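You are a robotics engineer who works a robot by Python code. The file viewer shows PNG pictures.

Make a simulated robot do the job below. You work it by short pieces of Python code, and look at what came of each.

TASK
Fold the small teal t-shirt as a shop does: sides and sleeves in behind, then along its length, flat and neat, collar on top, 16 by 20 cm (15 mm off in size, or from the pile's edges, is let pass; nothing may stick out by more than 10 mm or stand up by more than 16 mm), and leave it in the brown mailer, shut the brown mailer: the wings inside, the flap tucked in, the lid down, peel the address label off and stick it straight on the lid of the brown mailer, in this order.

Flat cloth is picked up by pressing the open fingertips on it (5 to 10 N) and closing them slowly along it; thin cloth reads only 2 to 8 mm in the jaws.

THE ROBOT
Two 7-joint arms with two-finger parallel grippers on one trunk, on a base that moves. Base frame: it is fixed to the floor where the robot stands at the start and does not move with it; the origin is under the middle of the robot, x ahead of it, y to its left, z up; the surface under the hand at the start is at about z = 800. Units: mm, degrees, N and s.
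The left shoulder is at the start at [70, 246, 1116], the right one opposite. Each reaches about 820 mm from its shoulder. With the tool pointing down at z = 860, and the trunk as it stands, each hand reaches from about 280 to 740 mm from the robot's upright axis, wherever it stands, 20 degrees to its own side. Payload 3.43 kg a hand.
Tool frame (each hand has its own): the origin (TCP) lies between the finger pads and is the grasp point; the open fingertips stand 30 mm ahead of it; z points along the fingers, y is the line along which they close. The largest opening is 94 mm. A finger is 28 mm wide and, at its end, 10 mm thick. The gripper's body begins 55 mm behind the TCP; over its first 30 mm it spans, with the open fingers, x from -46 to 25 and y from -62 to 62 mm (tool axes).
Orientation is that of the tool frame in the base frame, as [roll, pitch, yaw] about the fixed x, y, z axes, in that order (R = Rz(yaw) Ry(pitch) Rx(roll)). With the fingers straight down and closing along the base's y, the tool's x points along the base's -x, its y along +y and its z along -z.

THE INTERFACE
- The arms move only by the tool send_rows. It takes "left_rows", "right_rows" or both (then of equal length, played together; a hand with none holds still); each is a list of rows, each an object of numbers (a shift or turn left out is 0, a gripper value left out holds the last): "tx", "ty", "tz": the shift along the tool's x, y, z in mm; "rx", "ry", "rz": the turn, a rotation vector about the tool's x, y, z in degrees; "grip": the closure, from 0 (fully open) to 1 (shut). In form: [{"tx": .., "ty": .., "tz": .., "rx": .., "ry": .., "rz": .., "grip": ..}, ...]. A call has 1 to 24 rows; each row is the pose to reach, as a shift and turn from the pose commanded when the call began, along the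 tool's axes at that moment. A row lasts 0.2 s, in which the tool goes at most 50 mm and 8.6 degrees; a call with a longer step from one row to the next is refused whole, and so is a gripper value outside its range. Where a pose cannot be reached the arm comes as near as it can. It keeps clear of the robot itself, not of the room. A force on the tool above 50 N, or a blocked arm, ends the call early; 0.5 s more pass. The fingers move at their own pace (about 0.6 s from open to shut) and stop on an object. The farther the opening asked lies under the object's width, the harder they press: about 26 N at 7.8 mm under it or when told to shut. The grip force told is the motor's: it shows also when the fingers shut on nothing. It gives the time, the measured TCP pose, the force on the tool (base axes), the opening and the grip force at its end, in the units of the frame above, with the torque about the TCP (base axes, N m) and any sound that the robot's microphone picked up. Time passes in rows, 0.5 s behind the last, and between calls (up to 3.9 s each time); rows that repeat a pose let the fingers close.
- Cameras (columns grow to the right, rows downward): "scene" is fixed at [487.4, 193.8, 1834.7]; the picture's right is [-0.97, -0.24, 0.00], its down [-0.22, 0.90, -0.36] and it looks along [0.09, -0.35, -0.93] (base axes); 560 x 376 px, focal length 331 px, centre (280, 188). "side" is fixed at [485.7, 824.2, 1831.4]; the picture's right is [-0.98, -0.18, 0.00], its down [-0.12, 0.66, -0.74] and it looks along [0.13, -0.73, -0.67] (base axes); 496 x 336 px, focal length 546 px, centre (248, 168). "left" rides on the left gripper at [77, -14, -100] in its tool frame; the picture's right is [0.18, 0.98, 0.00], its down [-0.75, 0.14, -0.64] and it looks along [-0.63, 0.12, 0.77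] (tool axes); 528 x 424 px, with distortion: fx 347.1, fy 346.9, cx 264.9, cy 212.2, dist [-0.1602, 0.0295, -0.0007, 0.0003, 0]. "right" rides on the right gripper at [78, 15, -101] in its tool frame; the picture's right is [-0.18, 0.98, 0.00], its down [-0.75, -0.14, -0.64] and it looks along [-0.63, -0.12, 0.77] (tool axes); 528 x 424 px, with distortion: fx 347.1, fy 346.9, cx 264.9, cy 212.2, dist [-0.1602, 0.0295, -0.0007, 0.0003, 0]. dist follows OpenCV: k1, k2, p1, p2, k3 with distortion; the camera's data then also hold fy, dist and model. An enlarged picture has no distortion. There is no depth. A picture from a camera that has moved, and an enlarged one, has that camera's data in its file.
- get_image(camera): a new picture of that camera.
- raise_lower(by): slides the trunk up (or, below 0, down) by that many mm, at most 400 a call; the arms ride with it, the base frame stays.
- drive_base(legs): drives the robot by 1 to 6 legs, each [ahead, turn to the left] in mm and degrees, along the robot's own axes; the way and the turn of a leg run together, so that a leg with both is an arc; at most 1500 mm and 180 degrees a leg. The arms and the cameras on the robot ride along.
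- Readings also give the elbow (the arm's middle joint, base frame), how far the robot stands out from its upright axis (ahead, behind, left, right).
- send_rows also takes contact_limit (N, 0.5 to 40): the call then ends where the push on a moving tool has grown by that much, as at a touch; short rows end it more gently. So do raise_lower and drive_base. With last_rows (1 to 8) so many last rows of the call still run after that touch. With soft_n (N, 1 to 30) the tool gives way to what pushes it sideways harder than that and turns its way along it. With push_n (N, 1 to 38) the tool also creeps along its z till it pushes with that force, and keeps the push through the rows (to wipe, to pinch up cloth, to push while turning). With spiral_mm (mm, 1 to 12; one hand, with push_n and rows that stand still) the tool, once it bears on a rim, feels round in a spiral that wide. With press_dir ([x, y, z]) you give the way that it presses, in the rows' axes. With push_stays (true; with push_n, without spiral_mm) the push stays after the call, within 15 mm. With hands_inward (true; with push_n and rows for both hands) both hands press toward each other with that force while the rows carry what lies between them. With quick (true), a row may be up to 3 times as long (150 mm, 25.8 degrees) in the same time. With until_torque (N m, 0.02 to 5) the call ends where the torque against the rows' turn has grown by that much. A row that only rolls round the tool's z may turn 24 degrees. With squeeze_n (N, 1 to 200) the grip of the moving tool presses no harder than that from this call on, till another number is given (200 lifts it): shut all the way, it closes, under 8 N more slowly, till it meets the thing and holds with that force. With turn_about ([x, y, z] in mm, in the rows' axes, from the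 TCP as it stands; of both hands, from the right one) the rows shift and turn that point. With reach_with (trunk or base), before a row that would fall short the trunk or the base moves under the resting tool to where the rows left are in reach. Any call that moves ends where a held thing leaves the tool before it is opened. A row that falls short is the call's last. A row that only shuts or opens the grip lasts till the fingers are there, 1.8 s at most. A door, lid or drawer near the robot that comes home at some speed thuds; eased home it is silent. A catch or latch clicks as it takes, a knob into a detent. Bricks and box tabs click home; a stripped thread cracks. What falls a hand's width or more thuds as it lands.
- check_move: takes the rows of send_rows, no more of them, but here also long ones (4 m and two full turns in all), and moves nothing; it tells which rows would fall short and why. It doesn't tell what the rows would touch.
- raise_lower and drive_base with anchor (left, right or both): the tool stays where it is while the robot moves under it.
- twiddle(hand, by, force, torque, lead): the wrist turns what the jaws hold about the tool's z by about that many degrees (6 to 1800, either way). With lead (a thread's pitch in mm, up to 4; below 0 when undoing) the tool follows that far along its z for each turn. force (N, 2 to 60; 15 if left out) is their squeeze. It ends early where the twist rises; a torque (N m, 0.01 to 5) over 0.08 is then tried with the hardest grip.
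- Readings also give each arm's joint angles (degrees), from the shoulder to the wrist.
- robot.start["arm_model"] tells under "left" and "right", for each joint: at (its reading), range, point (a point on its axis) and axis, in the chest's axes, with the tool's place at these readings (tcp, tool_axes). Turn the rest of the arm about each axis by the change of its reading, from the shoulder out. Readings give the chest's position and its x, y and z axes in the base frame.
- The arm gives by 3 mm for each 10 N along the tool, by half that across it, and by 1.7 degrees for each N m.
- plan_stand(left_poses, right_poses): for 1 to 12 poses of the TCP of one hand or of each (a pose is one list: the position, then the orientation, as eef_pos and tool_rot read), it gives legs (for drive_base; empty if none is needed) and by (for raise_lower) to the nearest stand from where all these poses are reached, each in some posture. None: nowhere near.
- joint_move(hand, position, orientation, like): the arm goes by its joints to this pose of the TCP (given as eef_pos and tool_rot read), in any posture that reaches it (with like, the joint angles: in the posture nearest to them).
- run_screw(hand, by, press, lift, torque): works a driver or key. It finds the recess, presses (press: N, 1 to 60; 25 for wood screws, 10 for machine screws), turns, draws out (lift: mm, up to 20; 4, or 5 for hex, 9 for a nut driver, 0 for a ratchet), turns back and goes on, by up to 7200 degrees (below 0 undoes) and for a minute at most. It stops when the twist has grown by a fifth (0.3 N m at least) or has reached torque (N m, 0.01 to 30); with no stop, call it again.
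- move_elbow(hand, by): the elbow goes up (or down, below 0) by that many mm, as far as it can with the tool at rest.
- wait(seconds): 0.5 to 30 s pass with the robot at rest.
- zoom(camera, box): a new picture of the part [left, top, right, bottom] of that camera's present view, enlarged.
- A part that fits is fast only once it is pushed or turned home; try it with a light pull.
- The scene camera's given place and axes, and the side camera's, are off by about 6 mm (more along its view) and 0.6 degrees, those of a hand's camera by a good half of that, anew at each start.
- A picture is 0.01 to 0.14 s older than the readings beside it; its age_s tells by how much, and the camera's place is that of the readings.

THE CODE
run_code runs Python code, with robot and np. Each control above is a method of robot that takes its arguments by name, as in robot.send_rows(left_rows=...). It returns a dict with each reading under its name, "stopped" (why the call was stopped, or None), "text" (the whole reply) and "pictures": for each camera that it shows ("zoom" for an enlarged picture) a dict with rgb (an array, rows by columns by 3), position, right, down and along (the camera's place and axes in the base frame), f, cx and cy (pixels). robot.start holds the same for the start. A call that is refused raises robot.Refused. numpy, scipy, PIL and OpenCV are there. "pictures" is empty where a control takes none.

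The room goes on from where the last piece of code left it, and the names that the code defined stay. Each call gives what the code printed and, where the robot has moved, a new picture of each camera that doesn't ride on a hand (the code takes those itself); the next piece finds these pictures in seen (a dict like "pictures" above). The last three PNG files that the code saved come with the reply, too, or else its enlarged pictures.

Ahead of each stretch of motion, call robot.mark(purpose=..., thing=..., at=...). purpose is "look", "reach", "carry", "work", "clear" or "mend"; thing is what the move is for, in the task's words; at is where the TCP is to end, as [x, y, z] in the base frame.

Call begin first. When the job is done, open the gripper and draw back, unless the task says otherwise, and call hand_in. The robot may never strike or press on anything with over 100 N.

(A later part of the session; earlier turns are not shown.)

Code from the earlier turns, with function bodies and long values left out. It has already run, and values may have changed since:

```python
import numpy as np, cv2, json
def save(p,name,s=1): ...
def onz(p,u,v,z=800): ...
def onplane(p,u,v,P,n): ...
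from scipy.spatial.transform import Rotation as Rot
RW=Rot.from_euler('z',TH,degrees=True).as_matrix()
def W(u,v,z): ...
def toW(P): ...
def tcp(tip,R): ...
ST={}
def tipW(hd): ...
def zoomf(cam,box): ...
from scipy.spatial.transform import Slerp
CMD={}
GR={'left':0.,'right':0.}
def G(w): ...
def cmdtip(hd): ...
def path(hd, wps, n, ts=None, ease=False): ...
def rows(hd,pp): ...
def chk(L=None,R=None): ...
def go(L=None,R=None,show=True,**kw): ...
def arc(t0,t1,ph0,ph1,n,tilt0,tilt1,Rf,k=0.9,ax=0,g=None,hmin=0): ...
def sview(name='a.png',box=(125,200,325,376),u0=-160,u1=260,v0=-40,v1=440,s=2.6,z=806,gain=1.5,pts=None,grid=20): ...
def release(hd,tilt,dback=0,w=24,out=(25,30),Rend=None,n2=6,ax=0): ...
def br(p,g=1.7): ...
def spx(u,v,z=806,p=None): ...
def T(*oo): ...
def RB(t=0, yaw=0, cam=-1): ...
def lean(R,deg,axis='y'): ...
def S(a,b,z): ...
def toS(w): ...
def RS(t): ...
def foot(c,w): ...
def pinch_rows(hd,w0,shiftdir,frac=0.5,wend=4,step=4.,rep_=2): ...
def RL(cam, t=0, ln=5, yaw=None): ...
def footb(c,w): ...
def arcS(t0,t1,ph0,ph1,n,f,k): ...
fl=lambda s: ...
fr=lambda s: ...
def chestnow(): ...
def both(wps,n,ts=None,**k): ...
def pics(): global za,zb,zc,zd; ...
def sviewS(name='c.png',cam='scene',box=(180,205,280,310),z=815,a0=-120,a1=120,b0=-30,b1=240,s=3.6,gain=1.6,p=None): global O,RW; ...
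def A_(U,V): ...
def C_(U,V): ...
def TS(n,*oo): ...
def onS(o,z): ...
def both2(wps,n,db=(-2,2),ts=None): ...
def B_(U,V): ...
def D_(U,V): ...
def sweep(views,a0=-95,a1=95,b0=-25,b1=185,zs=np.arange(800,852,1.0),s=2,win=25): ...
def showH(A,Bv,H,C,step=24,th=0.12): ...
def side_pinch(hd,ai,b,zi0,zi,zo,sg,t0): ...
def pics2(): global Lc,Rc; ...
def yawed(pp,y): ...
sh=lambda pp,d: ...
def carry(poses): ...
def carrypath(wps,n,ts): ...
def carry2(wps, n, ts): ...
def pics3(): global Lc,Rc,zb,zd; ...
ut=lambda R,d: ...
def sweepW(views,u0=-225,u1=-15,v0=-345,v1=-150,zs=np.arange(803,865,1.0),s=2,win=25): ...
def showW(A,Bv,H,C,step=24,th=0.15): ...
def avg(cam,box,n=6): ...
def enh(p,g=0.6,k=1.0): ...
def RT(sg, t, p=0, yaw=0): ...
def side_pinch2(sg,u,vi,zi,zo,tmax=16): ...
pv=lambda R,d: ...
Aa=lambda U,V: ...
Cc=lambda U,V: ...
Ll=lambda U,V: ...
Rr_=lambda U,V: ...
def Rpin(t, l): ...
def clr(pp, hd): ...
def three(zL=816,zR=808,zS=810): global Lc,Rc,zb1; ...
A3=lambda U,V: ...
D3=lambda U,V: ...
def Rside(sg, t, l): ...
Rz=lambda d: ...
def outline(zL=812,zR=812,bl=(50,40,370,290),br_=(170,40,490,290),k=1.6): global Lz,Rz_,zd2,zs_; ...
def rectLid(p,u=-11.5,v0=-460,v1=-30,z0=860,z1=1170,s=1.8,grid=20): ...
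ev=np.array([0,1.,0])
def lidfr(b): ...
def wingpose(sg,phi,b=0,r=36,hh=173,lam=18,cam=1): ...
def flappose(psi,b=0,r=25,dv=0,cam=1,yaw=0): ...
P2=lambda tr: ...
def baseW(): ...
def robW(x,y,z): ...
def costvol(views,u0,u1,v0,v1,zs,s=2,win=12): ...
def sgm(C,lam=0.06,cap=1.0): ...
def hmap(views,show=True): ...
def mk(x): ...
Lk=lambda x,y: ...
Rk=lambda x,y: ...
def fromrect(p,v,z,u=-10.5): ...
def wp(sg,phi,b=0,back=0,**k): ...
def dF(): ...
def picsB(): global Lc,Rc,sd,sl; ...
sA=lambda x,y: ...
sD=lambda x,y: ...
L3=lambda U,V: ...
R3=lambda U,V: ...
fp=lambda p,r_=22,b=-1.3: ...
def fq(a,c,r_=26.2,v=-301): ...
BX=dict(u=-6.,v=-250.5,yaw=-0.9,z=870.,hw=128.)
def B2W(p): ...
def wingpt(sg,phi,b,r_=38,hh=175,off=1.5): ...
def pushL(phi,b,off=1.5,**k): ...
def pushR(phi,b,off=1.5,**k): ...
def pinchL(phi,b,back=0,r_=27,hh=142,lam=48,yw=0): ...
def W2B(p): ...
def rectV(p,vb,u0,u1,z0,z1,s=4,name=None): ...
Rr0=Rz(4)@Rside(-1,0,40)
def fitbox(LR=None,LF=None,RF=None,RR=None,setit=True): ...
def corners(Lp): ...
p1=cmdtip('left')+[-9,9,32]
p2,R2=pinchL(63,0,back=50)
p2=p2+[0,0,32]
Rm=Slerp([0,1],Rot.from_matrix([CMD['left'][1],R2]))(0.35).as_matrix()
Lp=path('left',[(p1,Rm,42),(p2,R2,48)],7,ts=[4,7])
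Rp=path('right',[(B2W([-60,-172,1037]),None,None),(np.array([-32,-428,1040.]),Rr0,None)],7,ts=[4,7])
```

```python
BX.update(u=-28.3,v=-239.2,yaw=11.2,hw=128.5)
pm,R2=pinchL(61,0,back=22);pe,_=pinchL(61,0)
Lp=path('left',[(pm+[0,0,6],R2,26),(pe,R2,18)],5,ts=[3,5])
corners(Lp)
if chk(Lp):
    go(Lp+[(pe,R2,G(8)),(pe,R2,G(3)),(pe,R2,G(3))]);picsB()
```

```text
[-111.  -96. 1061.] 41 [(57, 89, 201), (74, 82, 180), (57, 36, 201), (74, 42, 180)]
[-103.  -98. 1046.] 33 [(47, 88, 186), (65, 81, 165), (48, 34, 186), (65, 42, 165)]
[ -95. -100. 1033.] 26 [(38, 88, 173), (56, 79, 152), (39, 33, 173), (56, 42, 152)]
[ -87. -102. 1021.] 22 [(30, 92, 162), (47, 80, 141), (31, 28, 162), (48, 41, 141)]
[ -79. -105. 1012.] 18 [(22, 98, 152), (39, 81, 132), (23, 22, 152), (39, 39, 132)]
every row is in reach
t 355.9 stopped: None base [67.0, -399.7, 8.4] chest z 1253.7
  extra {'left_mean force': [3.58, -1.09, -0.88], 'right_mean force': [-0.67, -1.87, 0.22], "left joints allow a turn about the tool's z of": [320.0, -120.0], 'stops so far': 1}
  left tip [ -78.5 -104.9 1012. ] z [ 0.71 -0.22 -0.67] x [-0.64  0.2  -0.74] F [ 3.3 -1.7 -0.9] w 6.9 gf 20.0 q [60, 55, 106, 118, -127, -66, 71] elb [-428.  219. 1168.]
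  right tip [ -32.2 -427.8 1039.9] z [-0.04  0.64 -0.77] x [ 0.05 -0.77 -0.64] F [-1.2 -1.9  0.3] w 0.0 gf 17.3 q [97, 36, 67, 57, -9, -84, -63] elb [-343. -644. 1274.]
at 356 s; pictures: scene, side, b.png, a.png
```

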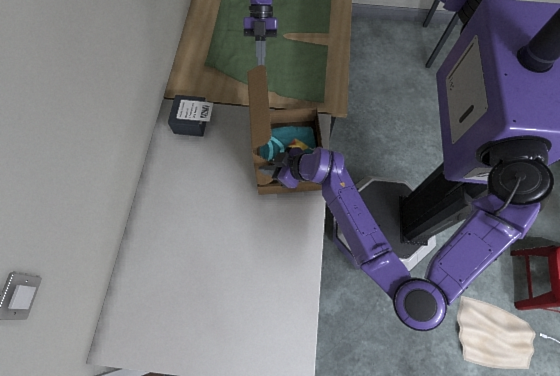

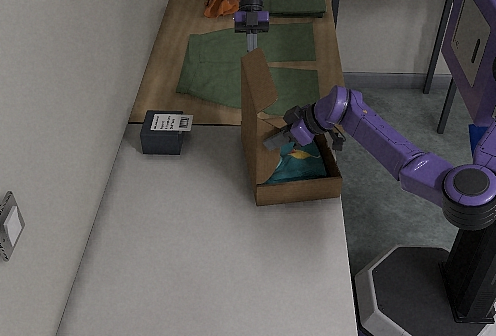

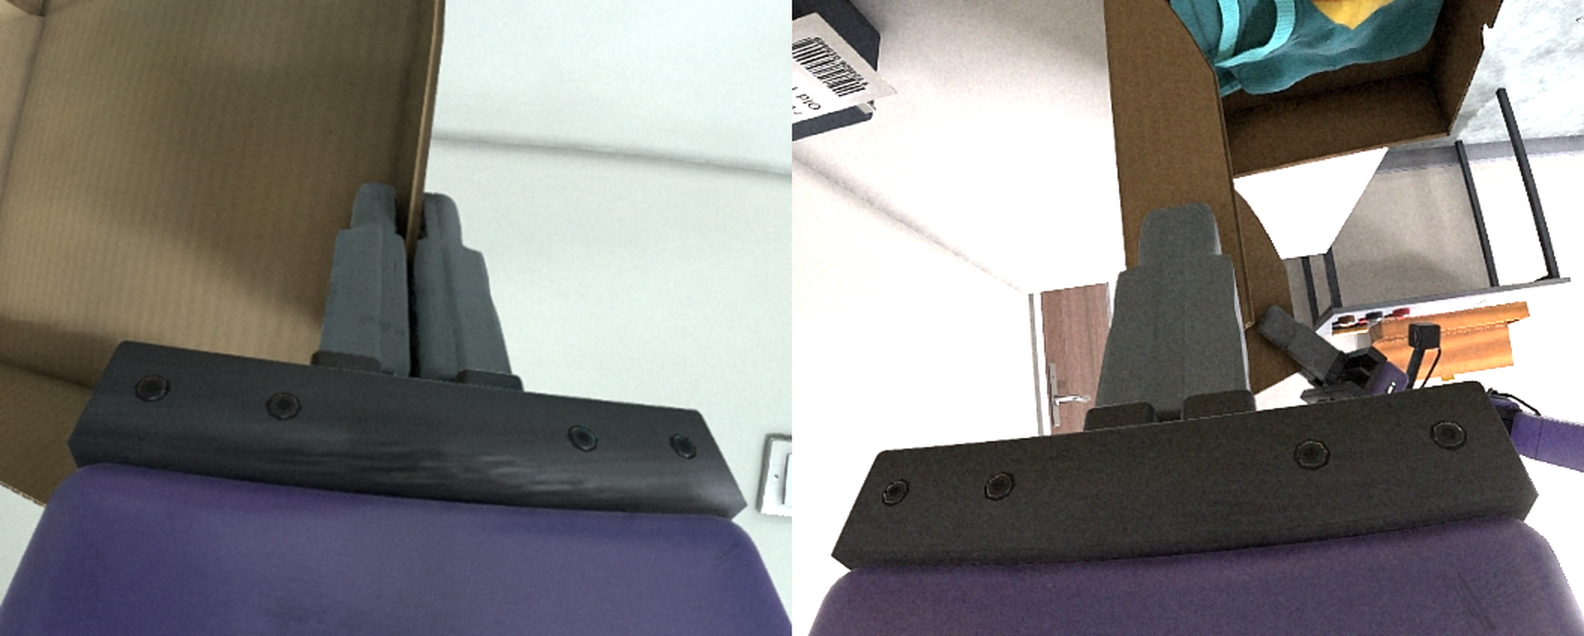

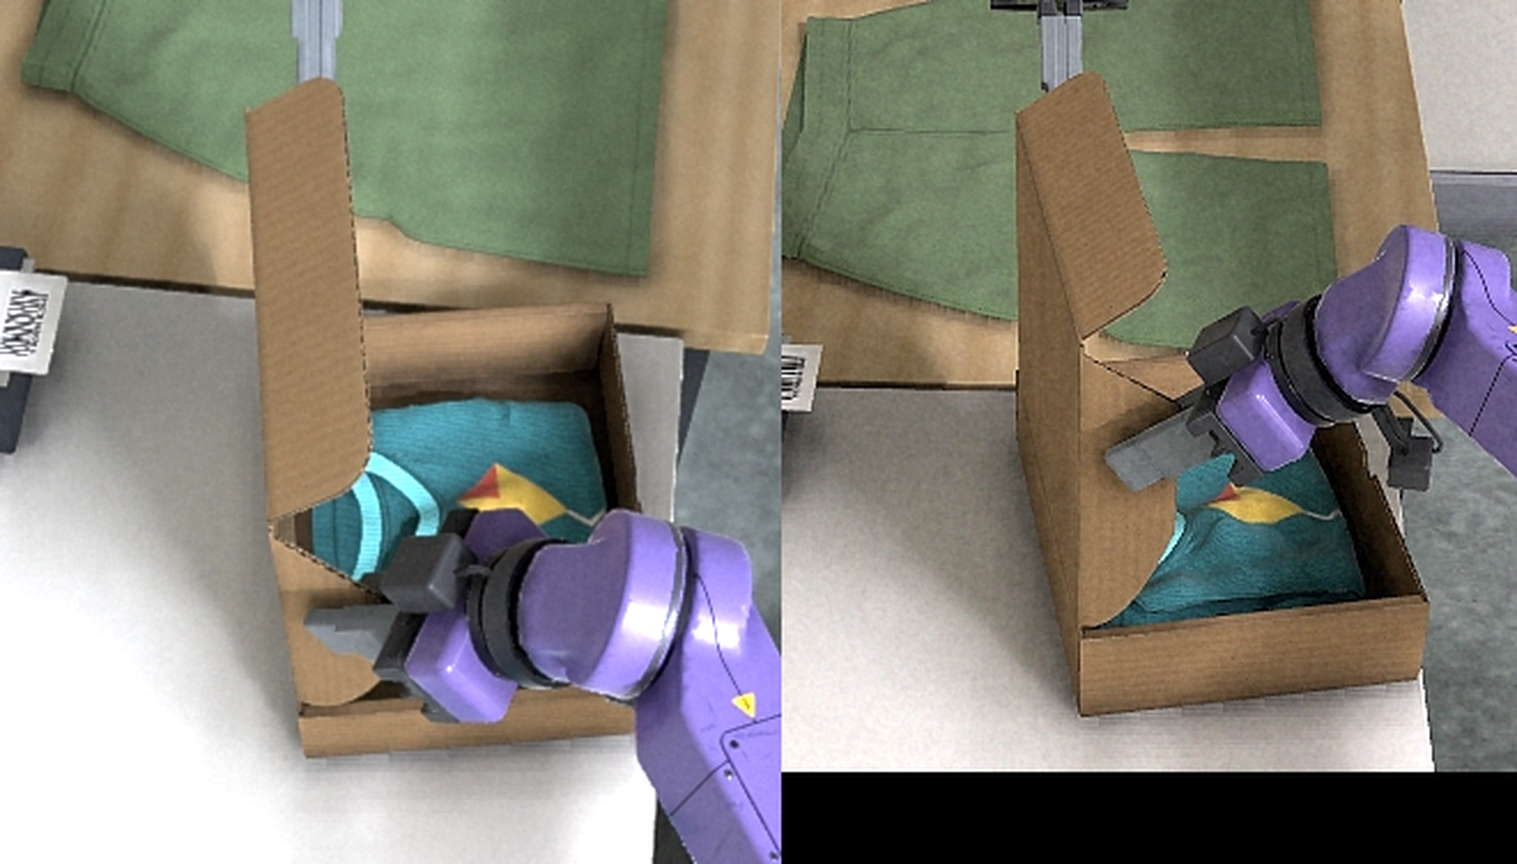

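```python
def cre(sg): return B2W([0,sg*BX['hw'],870])
c0=cre(1);B0=dict(BX);c1=np.array([-10,-113,870.])
def setcrease(c,yaw):
    BX['yaw']=yaw;d=Rz(yaw)@np.array([0,BX['hw'],0]);BX['u']=c[0]-d[0];BX['v']=c[1]-d[1]
Lp=[]
for s in np.linspace(0,1,9)[1:]:
    setcrease(c0+(c1-c0)*s,11.2+(3.5-11.2)*s);p,R=pinchL(61+(91-61)*s,0);Lp.append((p,R,G(3)))
F0L=np.array(ST['left_ft_force'])
robot.mark(purpose="work",thing="left wing of the brown mailer",at=[float(x) for x in tcp(W(*p),R)])
if chk(Lp):
    go(Lp);picsB()
else: BX.update(B0)
```

```text
every row is in reach
t 358.0 stopped: None base [67.0, -399.7, 8.4] chest z 1253.9
  extra {"left joints allow a turn about the tool's z of": [330.0, -100.0], 'stops so far': 1}
  left tip [ -36.8 -116.1 1012.3] z [ 0.74  0.06 -0.67] x [-0.67 -0.05 -0.74] F [ 3.1 -1.4  0.6] w 6.9 gf 19.3 q [62, 39, 107, 106, -129, -91, 98] elb [-377.  157. 1146.]
  right tip [ -32.1 -428.  1039.8] z [-0.04  0.64 -0.77] x [ 0.05 -0.77 -0.64] F [-0.8 -1.7  0.5] w 0.0 gf 18.3 q [97, 36, 67, 57, -9, -84, -63] elb [-343. -644. 1274.]
at 358 s; pictures: scene, side, b.png, a.png
```

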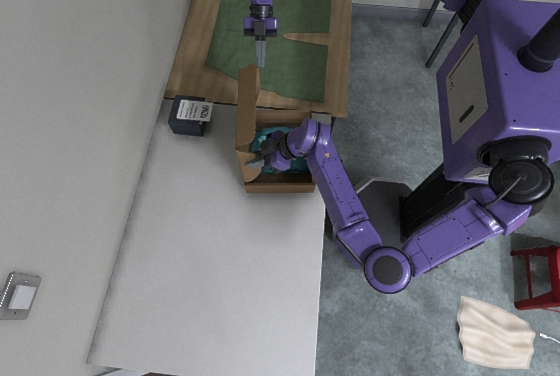

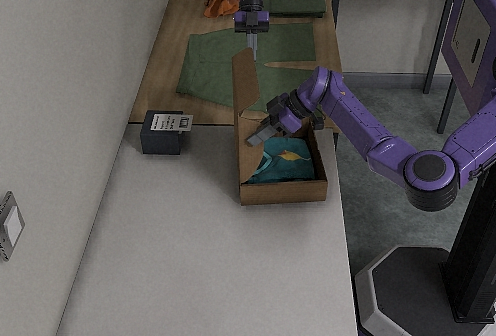

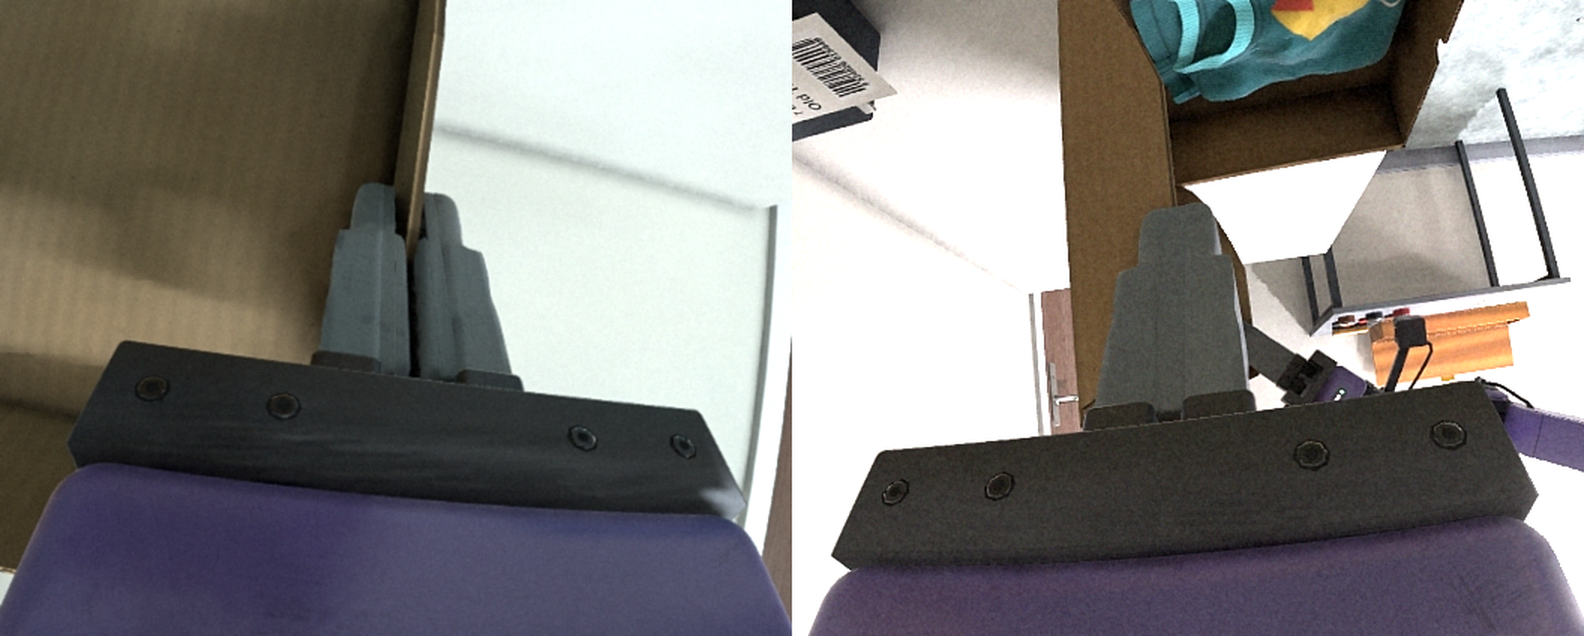

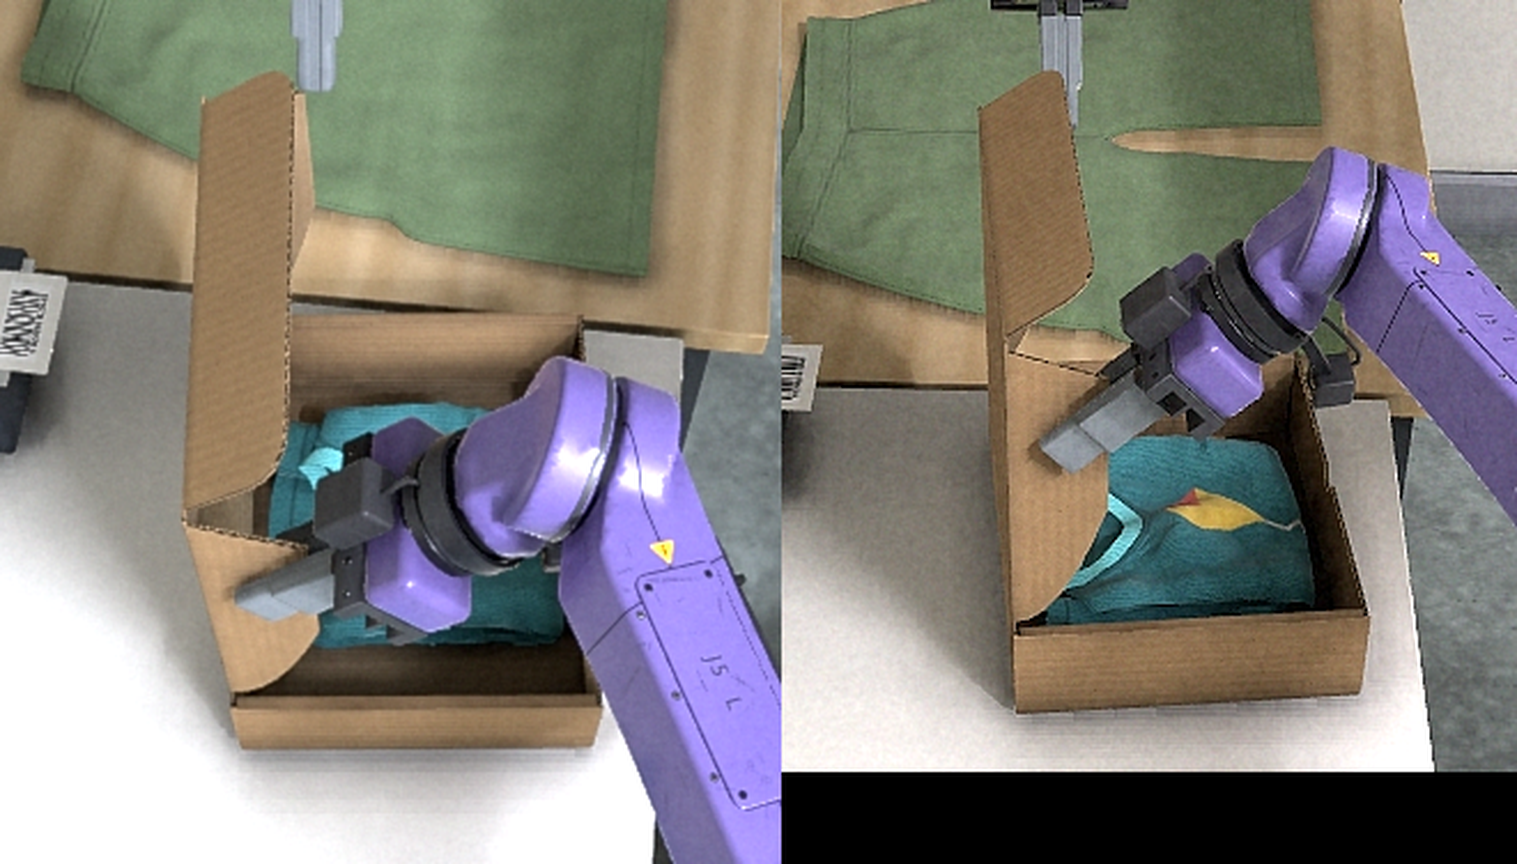

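```python
Bplan=dict(BX)
fitbox(LR=[sD(1015,636),sA(232,708)],LF=[sD(1368,616),sA(601,707)],RF=sA(583,316))
for nm,oo in [('wing top outer',(sA(305,548),sD(1103,375))),('wing top crease',(sA(187,524),sD(1008,351))),('lid top L',(sA(184,514),sD(1006,339))),('lid top R',(sA(203,99),sD(980,110)))]:
    print(nm,W2B(T(*oo)).round(1))
print(W2B(tipW('left')),W2B(tipW('right')))
a=zoomf('scene',[220,50,300,130]);b=zoomf('side',[222,40,292,110])
save(np.hstack([br(a,1.6)[:336,:],br(b,1.6)[:336,:]]),'a.png',1.6)
c=zoomf('right',[150,0,350,260]);save(br(c,2.0),'b.png',2)
```

```text
box [   1.4 -243.2] 6.6 res [[0.5, -0.5], [1.0, 0.5], [-1.0, 0.0], [-0.7, -0.2], [0.2, 0.2]]
[ -66.2 -119.4 1064. ] [1.2, 1.2]
wing top outer [ -53.   130.8 1064. ]
[ -10.8 -116.5 1082.1] [0.5, 0.5]
wing top crease [   2.4  127.3 1082.1]
[  -9.8 -118.2 1089.2] [0.4, 0.4]
lid top L [   3.2  125.4 1089.2]
[  20.4 -373.3 1085.7] [0.7, 0.7]
lid top R [   4.1 -131.4 1085.7]
[ -23.40578101  130.61072898 1012.28720143] [ -54.43728017 -179.75638016 1039.7850805 ]
at 358 s; pictures: a.png, b.png
```

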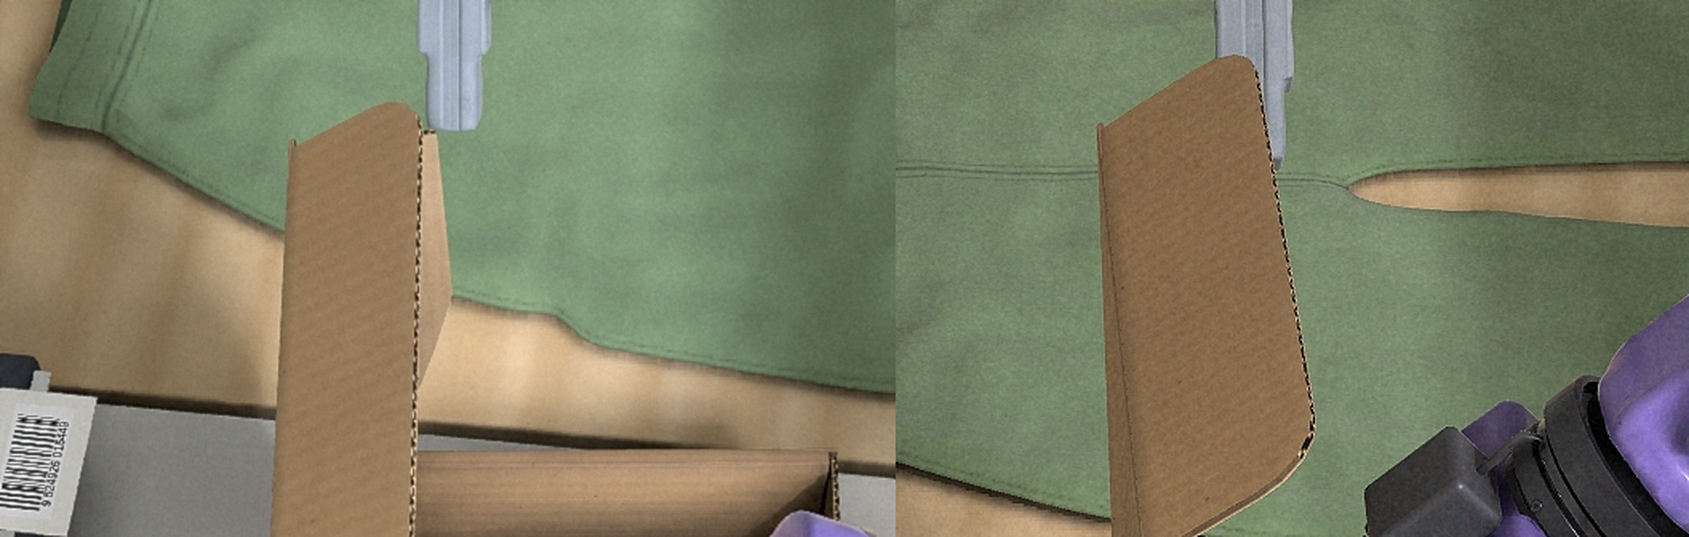

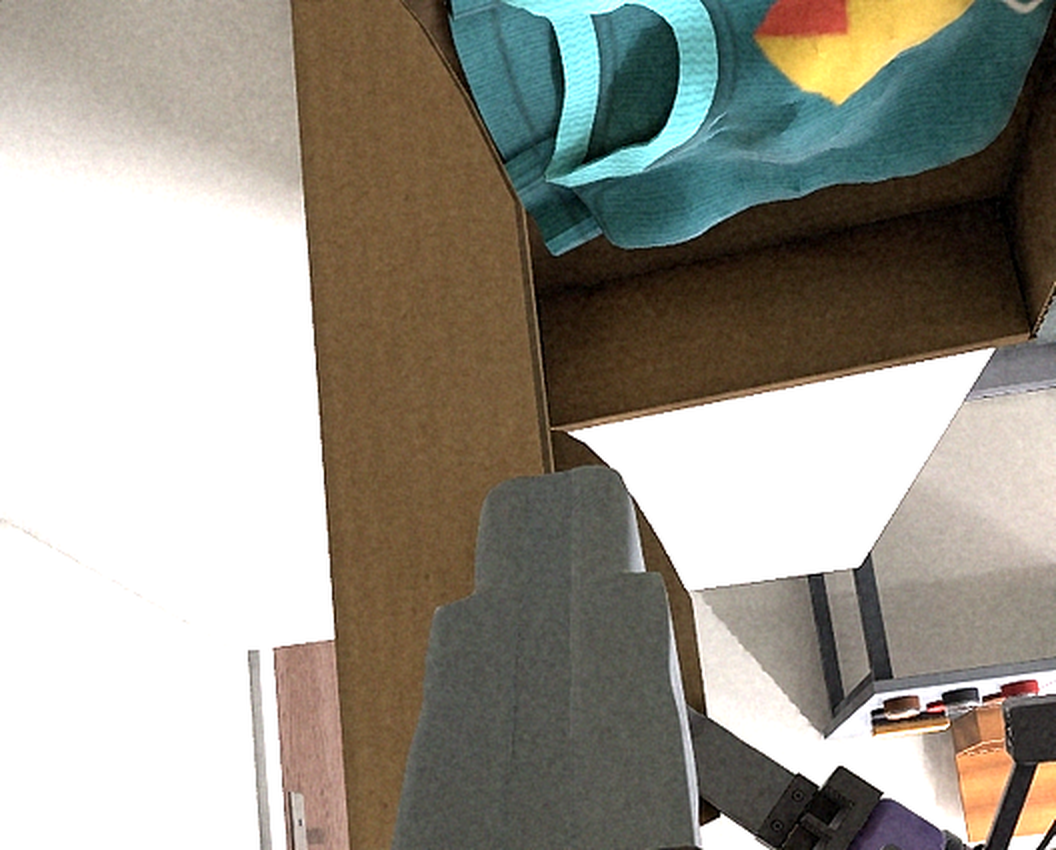

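```python
def rotB(p,R,b):
    # turn a pose about the lid hinge by b degrees (closing)
    ax=Rz(BX['yaw'])@np.array([0,-1.,0]);Q=Rot.from_rotvec(ax*np.radians(b)).as_matrix();h=B2W([0,0,870])
    return h+Q@(np.array(p)-h),(None if R is None else RW@Q@RW.T@R)
def rotZ(p,R,c,d): return c+Rz(d)@(np.array(p)-c),Rz(d)@R
pL0,RL0=cmdtip('left'),CMD['left'][1]
print(W2B(rotB(pL0,RL0,33)[0]))
Rr1=Rz(BX['yaw'])@Rside(-1,0,40);xr=(RW.T@Rr1)[:,0]
pR1=wingpt(-1,96,-1,r_=37,hh=165)+13.3*xr
Rp=path('right',[(B2W([-37,-172,1034]),Rr1,None),(B2W([-34.5,-152,1030]),Rr1,None),(pR1,Rr1,None)],7,ts=[2,4,7])
Lp=[rotZ(pL0,RL0,c1,6*s)+(G(3),) for s in np.linspace(0,1,8)[1:]]
pL1,RL1=Lp[-1][:2]
for b in(3,7,11,14):
    Lp.append(rotB(pL1,RL1,b)+(G(3),));Rp.append((rotB(pR1,None,b)[0],Rr1,Rp[-1][2]))
print([W2B(t).round(0) for t,_,_ in Rp])
robot.mark(purpose="work",thing="wings and lid of the brown mailer",at=[float(x) for x in tcp(W(*rotB(pL1,RL1,33)[0]),rotB(pL1,RL1,33)[1])])
if chk(Lp,Rp):
    go(Lp,Rp);picsB()
```

```text
[-96.94338545 131.64002791 976.35981696]
[array([ -43., -177., 1037.]), array([ -37., -172., 1034.]), array([ -36., -162., 1032.]), array([ -35., -152., 1030.]), array([ -34., -145., 1029.]), array([ -34., -140., 1028.]), array([ -34., -136., 1027.]), array([ -42., -136., 1025.]), array([ -53., -136., 1022.]), array([ -63., -136., 1018.]), array([ -71., -136., 1014.])]
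every row is in reach
t 360.7 stopped: None base [67.1, -399.7, 8.4] chest z 1253.7
  extra {"left joints allow a turn about the tool's z of": [350.0, -70.0], "right joints allow a turn about the tool's z of": [270.0, -120.0], 'stops so far': 1}
  left tip [ -69.3 -121.5 1002.2] z [ 0.87  0.16 -0.48] x [-0.47 -0.1  -0.88] F [5.5 0.6 0.1] w 6.9 gf 20.0 q [56, 38, 101, 113, -149, -100, 118] elb [-390.  154. 1120.]
  right tip [ -53.  -387.3 1014.7] z [-0.07  0.64 -0.77] x [ 0.09 -0.76 -0.64] F [-0.6 -3.3  0.7] w 0.0 gf 17.6 q [97, 35, 65, 64, -12, -77, -65] elb [-341. -641. 1271.]
at 361 s; pictures: scene, side, b.png, a.png
```

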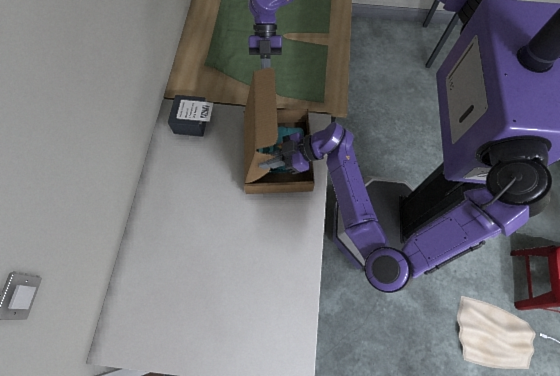

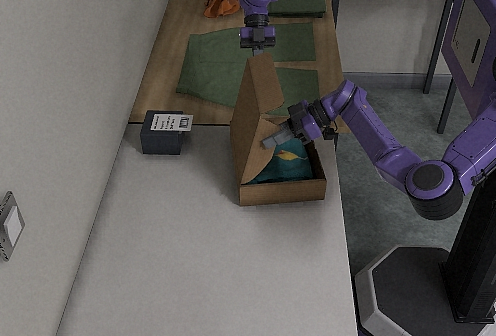

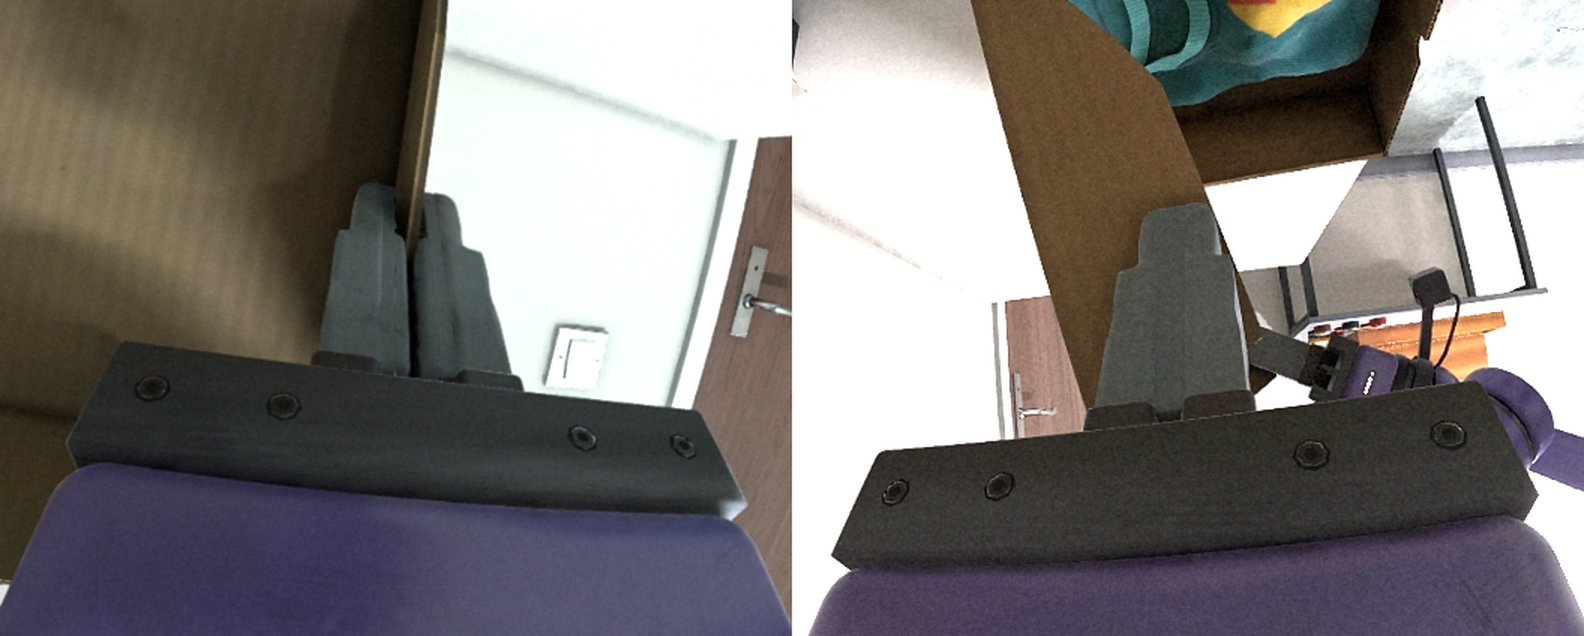

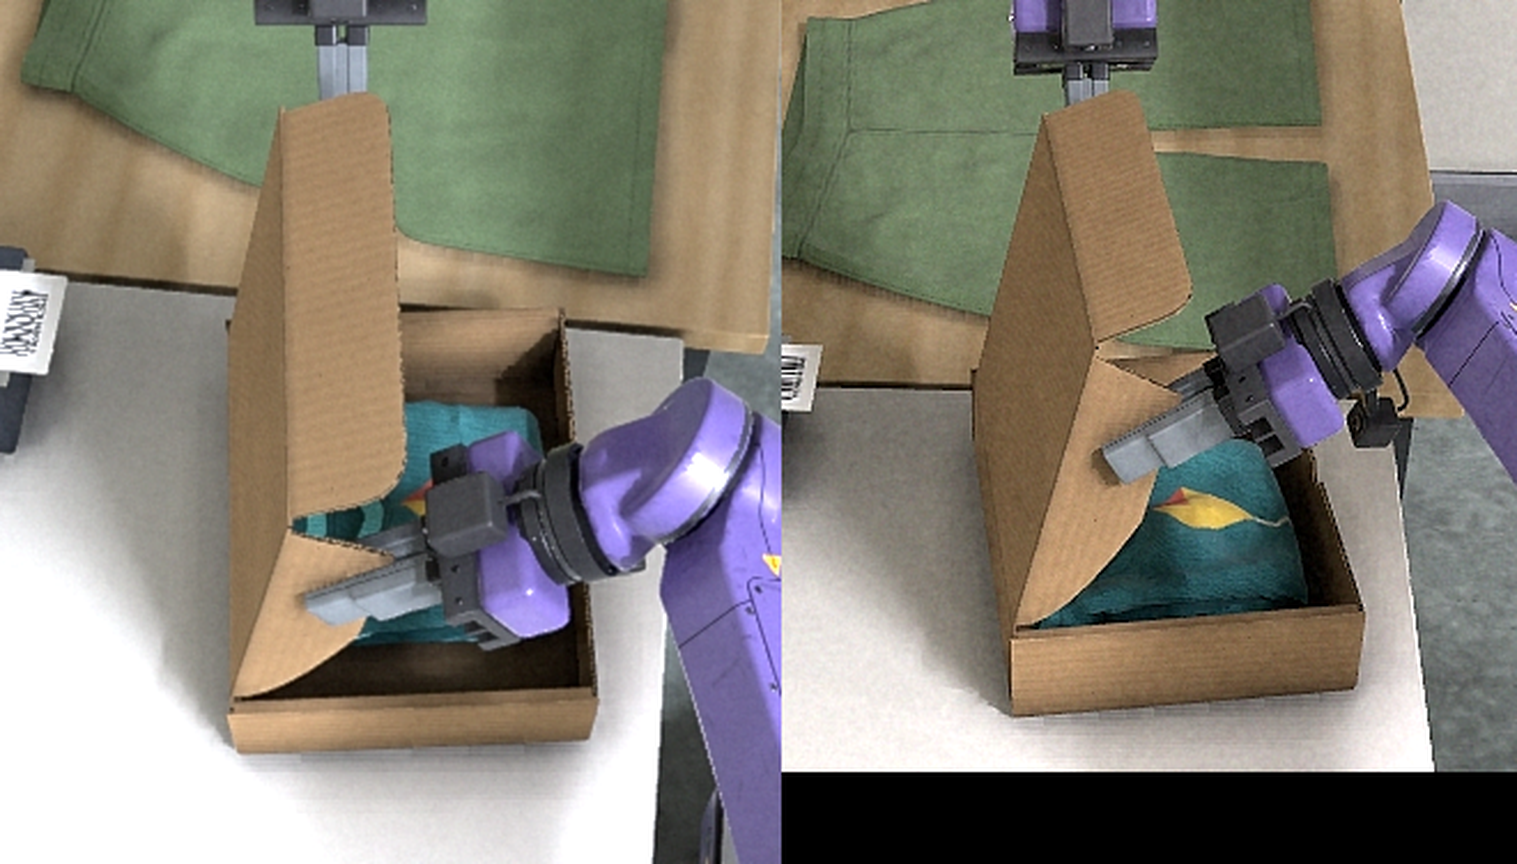

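```python
Bprev=dict(BX)
fitbox(LR=[sD(1011,641),sA(228,714)],LF=[sD(1364,611),sA(597,697)],RF=sA(565,309),RR=sA(227,320))
for nm,oo in [('wing top outer',(sA(394,557),sD(1181,396))),('wing top crease',(sA(290,531),sD(1096,358))),('lid top L',(sA(289,517),sD(1098,342))),('lid top R',(sA(282,109),sD(1046,115)))]:
    q=W2B(T(*oo));print(nm,q.round(1),'beta',np.degrees(np.arctan2(-q[0],q[2]-870)).round(1))
print(W2B(tipW('left')),W2B(tipW('right')))
# right wing edge seen by the right camera, taken at the wing's depth 58.5
for nm,o in [('wing edge bend',R3(1163,88)),('wing edge low',R3(1205,190))]:
    for vb in(-120,-125,-130,-135):
        X=onplane(*o,W(*B2W([0,vb,900])),RW@Rz(BX['yaw'])@ev);q=W2B(toW(X));b=np.radians(13)
        print(nm,vb,'r,h',(-q[0]*np.cos(b)-(q[2]-870)*np.sin(b)).round(1),(-q[0]*np.sin(b)+(q[2]-870)*np.cos(b)).round(1))
```

```text
box [   7.9 -239.5] 8.6 res [[-0.3, -2.0], [0.8, -0.6], [-0.6, -0.4], [-0.9, 1.1], [0.5, 0.8], [0.6, 1.1]]
[-110.6 -130.1 1042.3] [0.2, 0.2]
wing top outer [-100.7  126.  1042.3] beta 30.3
[ -60.5 -122.4 1074.1] [0.4, 0.4]
wing top crease [ -50.   126.  1074.1] beta 13.8
[ -60.9 -124.9 1083.7] [1.0, 1.0]
lid top L [ -50.8  123.6 1083.7] beta 13.4
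[ -22.5 -374.4 1082.1] [0.6, 0.6]
lid top R [ -50.3 -128.7 1082.1] beta 13.3
[ -58.61816278  128.29311628 1002.23755396] [ -82.4389566  -136.9765543  1014.71870171]
wing edge bend -120 r,h 60.5 94.7
wing edge bend -125 r,h 60.4 98.3
wing edge bend -130 r,h 60.4 102.0
wing edge bend -135 r,h 60.3 105.6
wing edge low -120 r,h 60.4 138.3
wing edge low -125 r,h 60.4 140.6
wing edge low -130 r,h 60.3 142.9
wing edge low -135 r,h 60.3 145.2
at 361 s; pictures: none, as the robot has not moved
```

```python
pL1,RL1=cmdtip('left'),CMD['left'][1];pR1=cmdtip('right')
Lp=[];Rp=[]
for i,b in enumerate((3,7,11,15,18,20.5)):
    s=(i+1)/6
    Lp.append(rotB(pL1,RL1,b)+(G(3),))
    Rp.append((rotB(pR1+s*(Rz(BX['yaw'])@np.array([5,1.5,1.2])),None,b)[0],Rr1,GR['right']))
cam=Lp[-1][0]+(RW.T@Lp[-1][1])@np.array([89,-14,-131]);print('cam',W2B(cam).round(0))
if chk(Lp,Rp):
    go(Lp,Rp,contact_limit=12);picsB()
```

```text
cam [-243.  109.  902.]
every row is in reach
t 363.8 stopped: None base [67.0, -399.7, 8.4] chest z 1252.9
  extra {"left joints allow a turn about the tool's z of": [280.0, -20.0], "right joints allow a turn about the tool's z of": [280.0, -120.0], 'stops so far': 1}
  left tip [-112.  -127.6  973.4] z [ 0.98  0.17 -0.13] x [-0.13 -0.04 -0.99] F [ 5.5 -1.1 -0.4] w 6.9 gf 19.7 q [68, 34, 68, 112, -164, -116, 154] elb [-362.  136. 1148.]
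  right tip [ -94.4 -392.2  978.6] z [-0.07  0.64 -0.77] x [ 0.09 -0.76 -0.64] F [-1.  -3.8  0.6] w 0.0 gf 18.1 q [95, 43, 64, 77, -19, -68, -66] elb [-362. -672. 1262.]
at 364 s; pictures: scene, side, b.png, a.png
```

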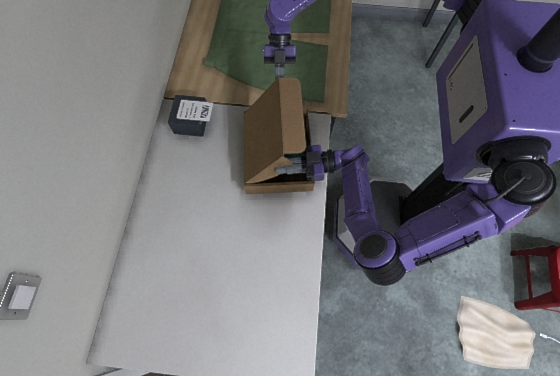

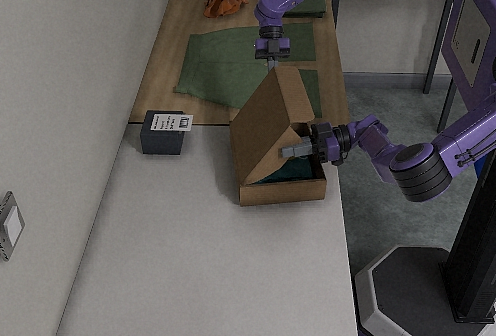

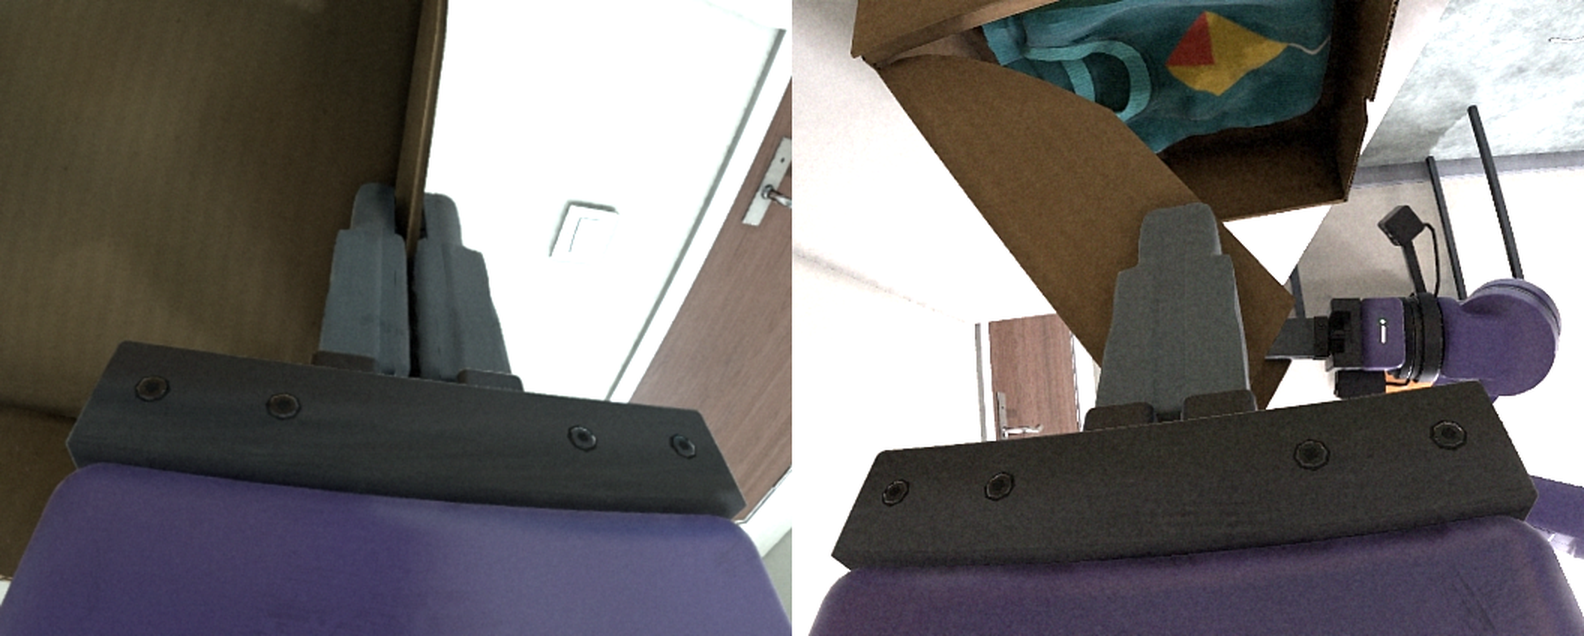

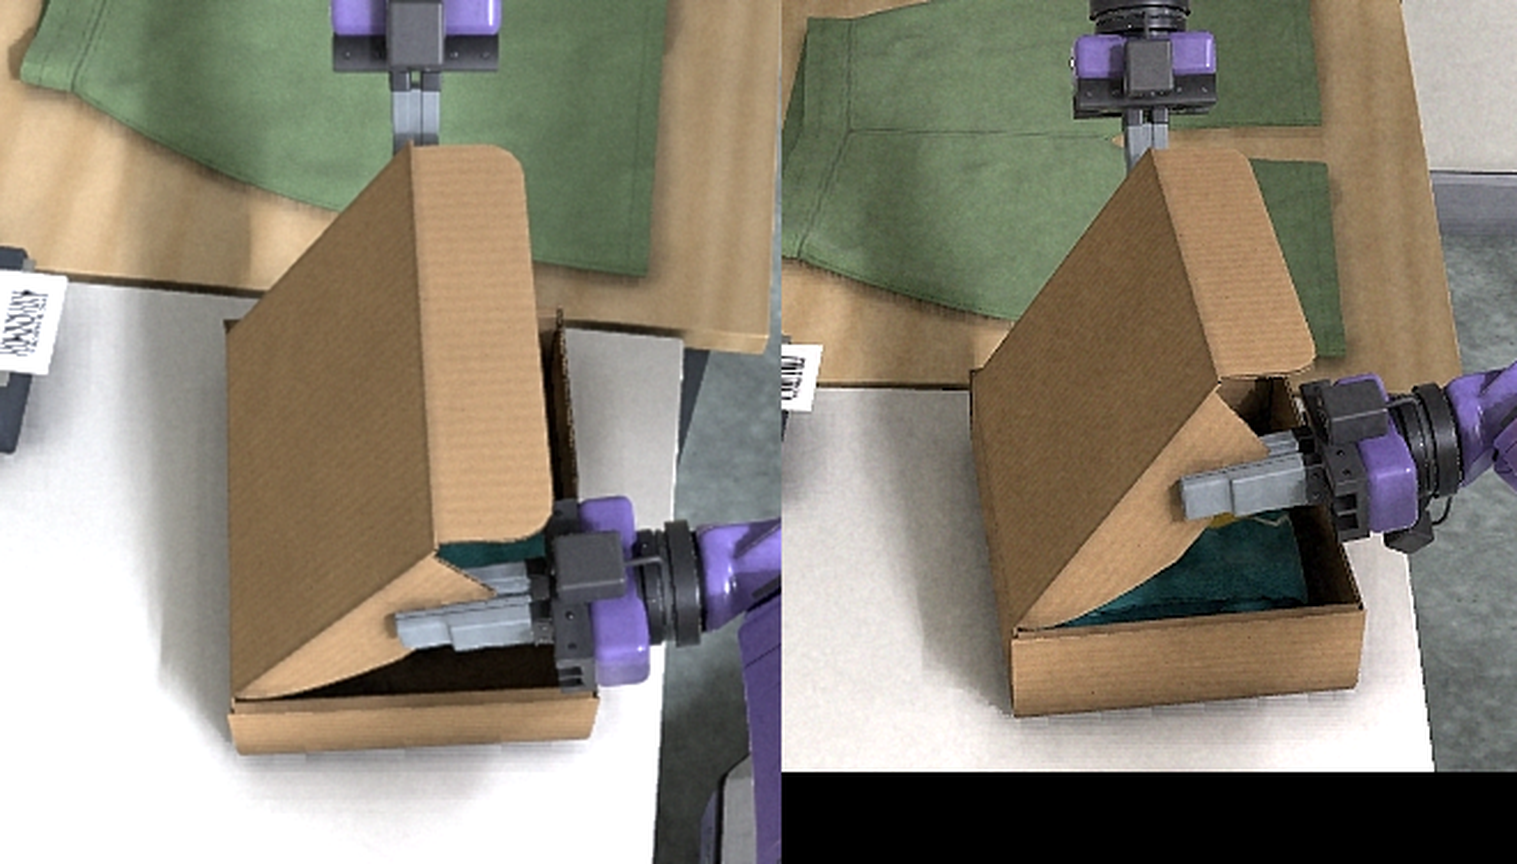

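```python
a=avg('right',[20,0,200,110],4);b=avg('side',[236,172,280,196],4)
save(br(a,2.6),'a.png',2.4);save(br(b,1.8),'b.png',2.4)
for nm,oo in [('lid top L',(sA(437,545),sD(1219,380))),('lid top R',(sA(412,141),sD(1153,149)))]:
    q=W2B(T(*oo));print(nm,q.round(1),'beta',np.degrees(np.arctan2(-q[0],q[2]-870)).round(1))
fitbox(LR=[sD(1011,642),sA(228,715)],LF=[sD(1364,611),sA(597,697)],RF=sA(563,310),RR=sA(225,320))
```

```text
[-132.3 -134.9 1050.8] [0.2, 0.2]
lid top L [-122.8  124.5 1050.8] beta 34.2
[ -92.7 -387.5 1050.3] [0.8, 0.8]
lid top R [-121.7 -131.2 1050.3] beta 34.0
box [   8.4 -238.7] 8.8 res [[-0.2, -2.2], [0.9, -0.5], [-0.4, -0.3], [-0.8, 1.1], [0.2, 0.0], [0.2, 1.8]]
at 364 s; pictures: a.png, b.png
```

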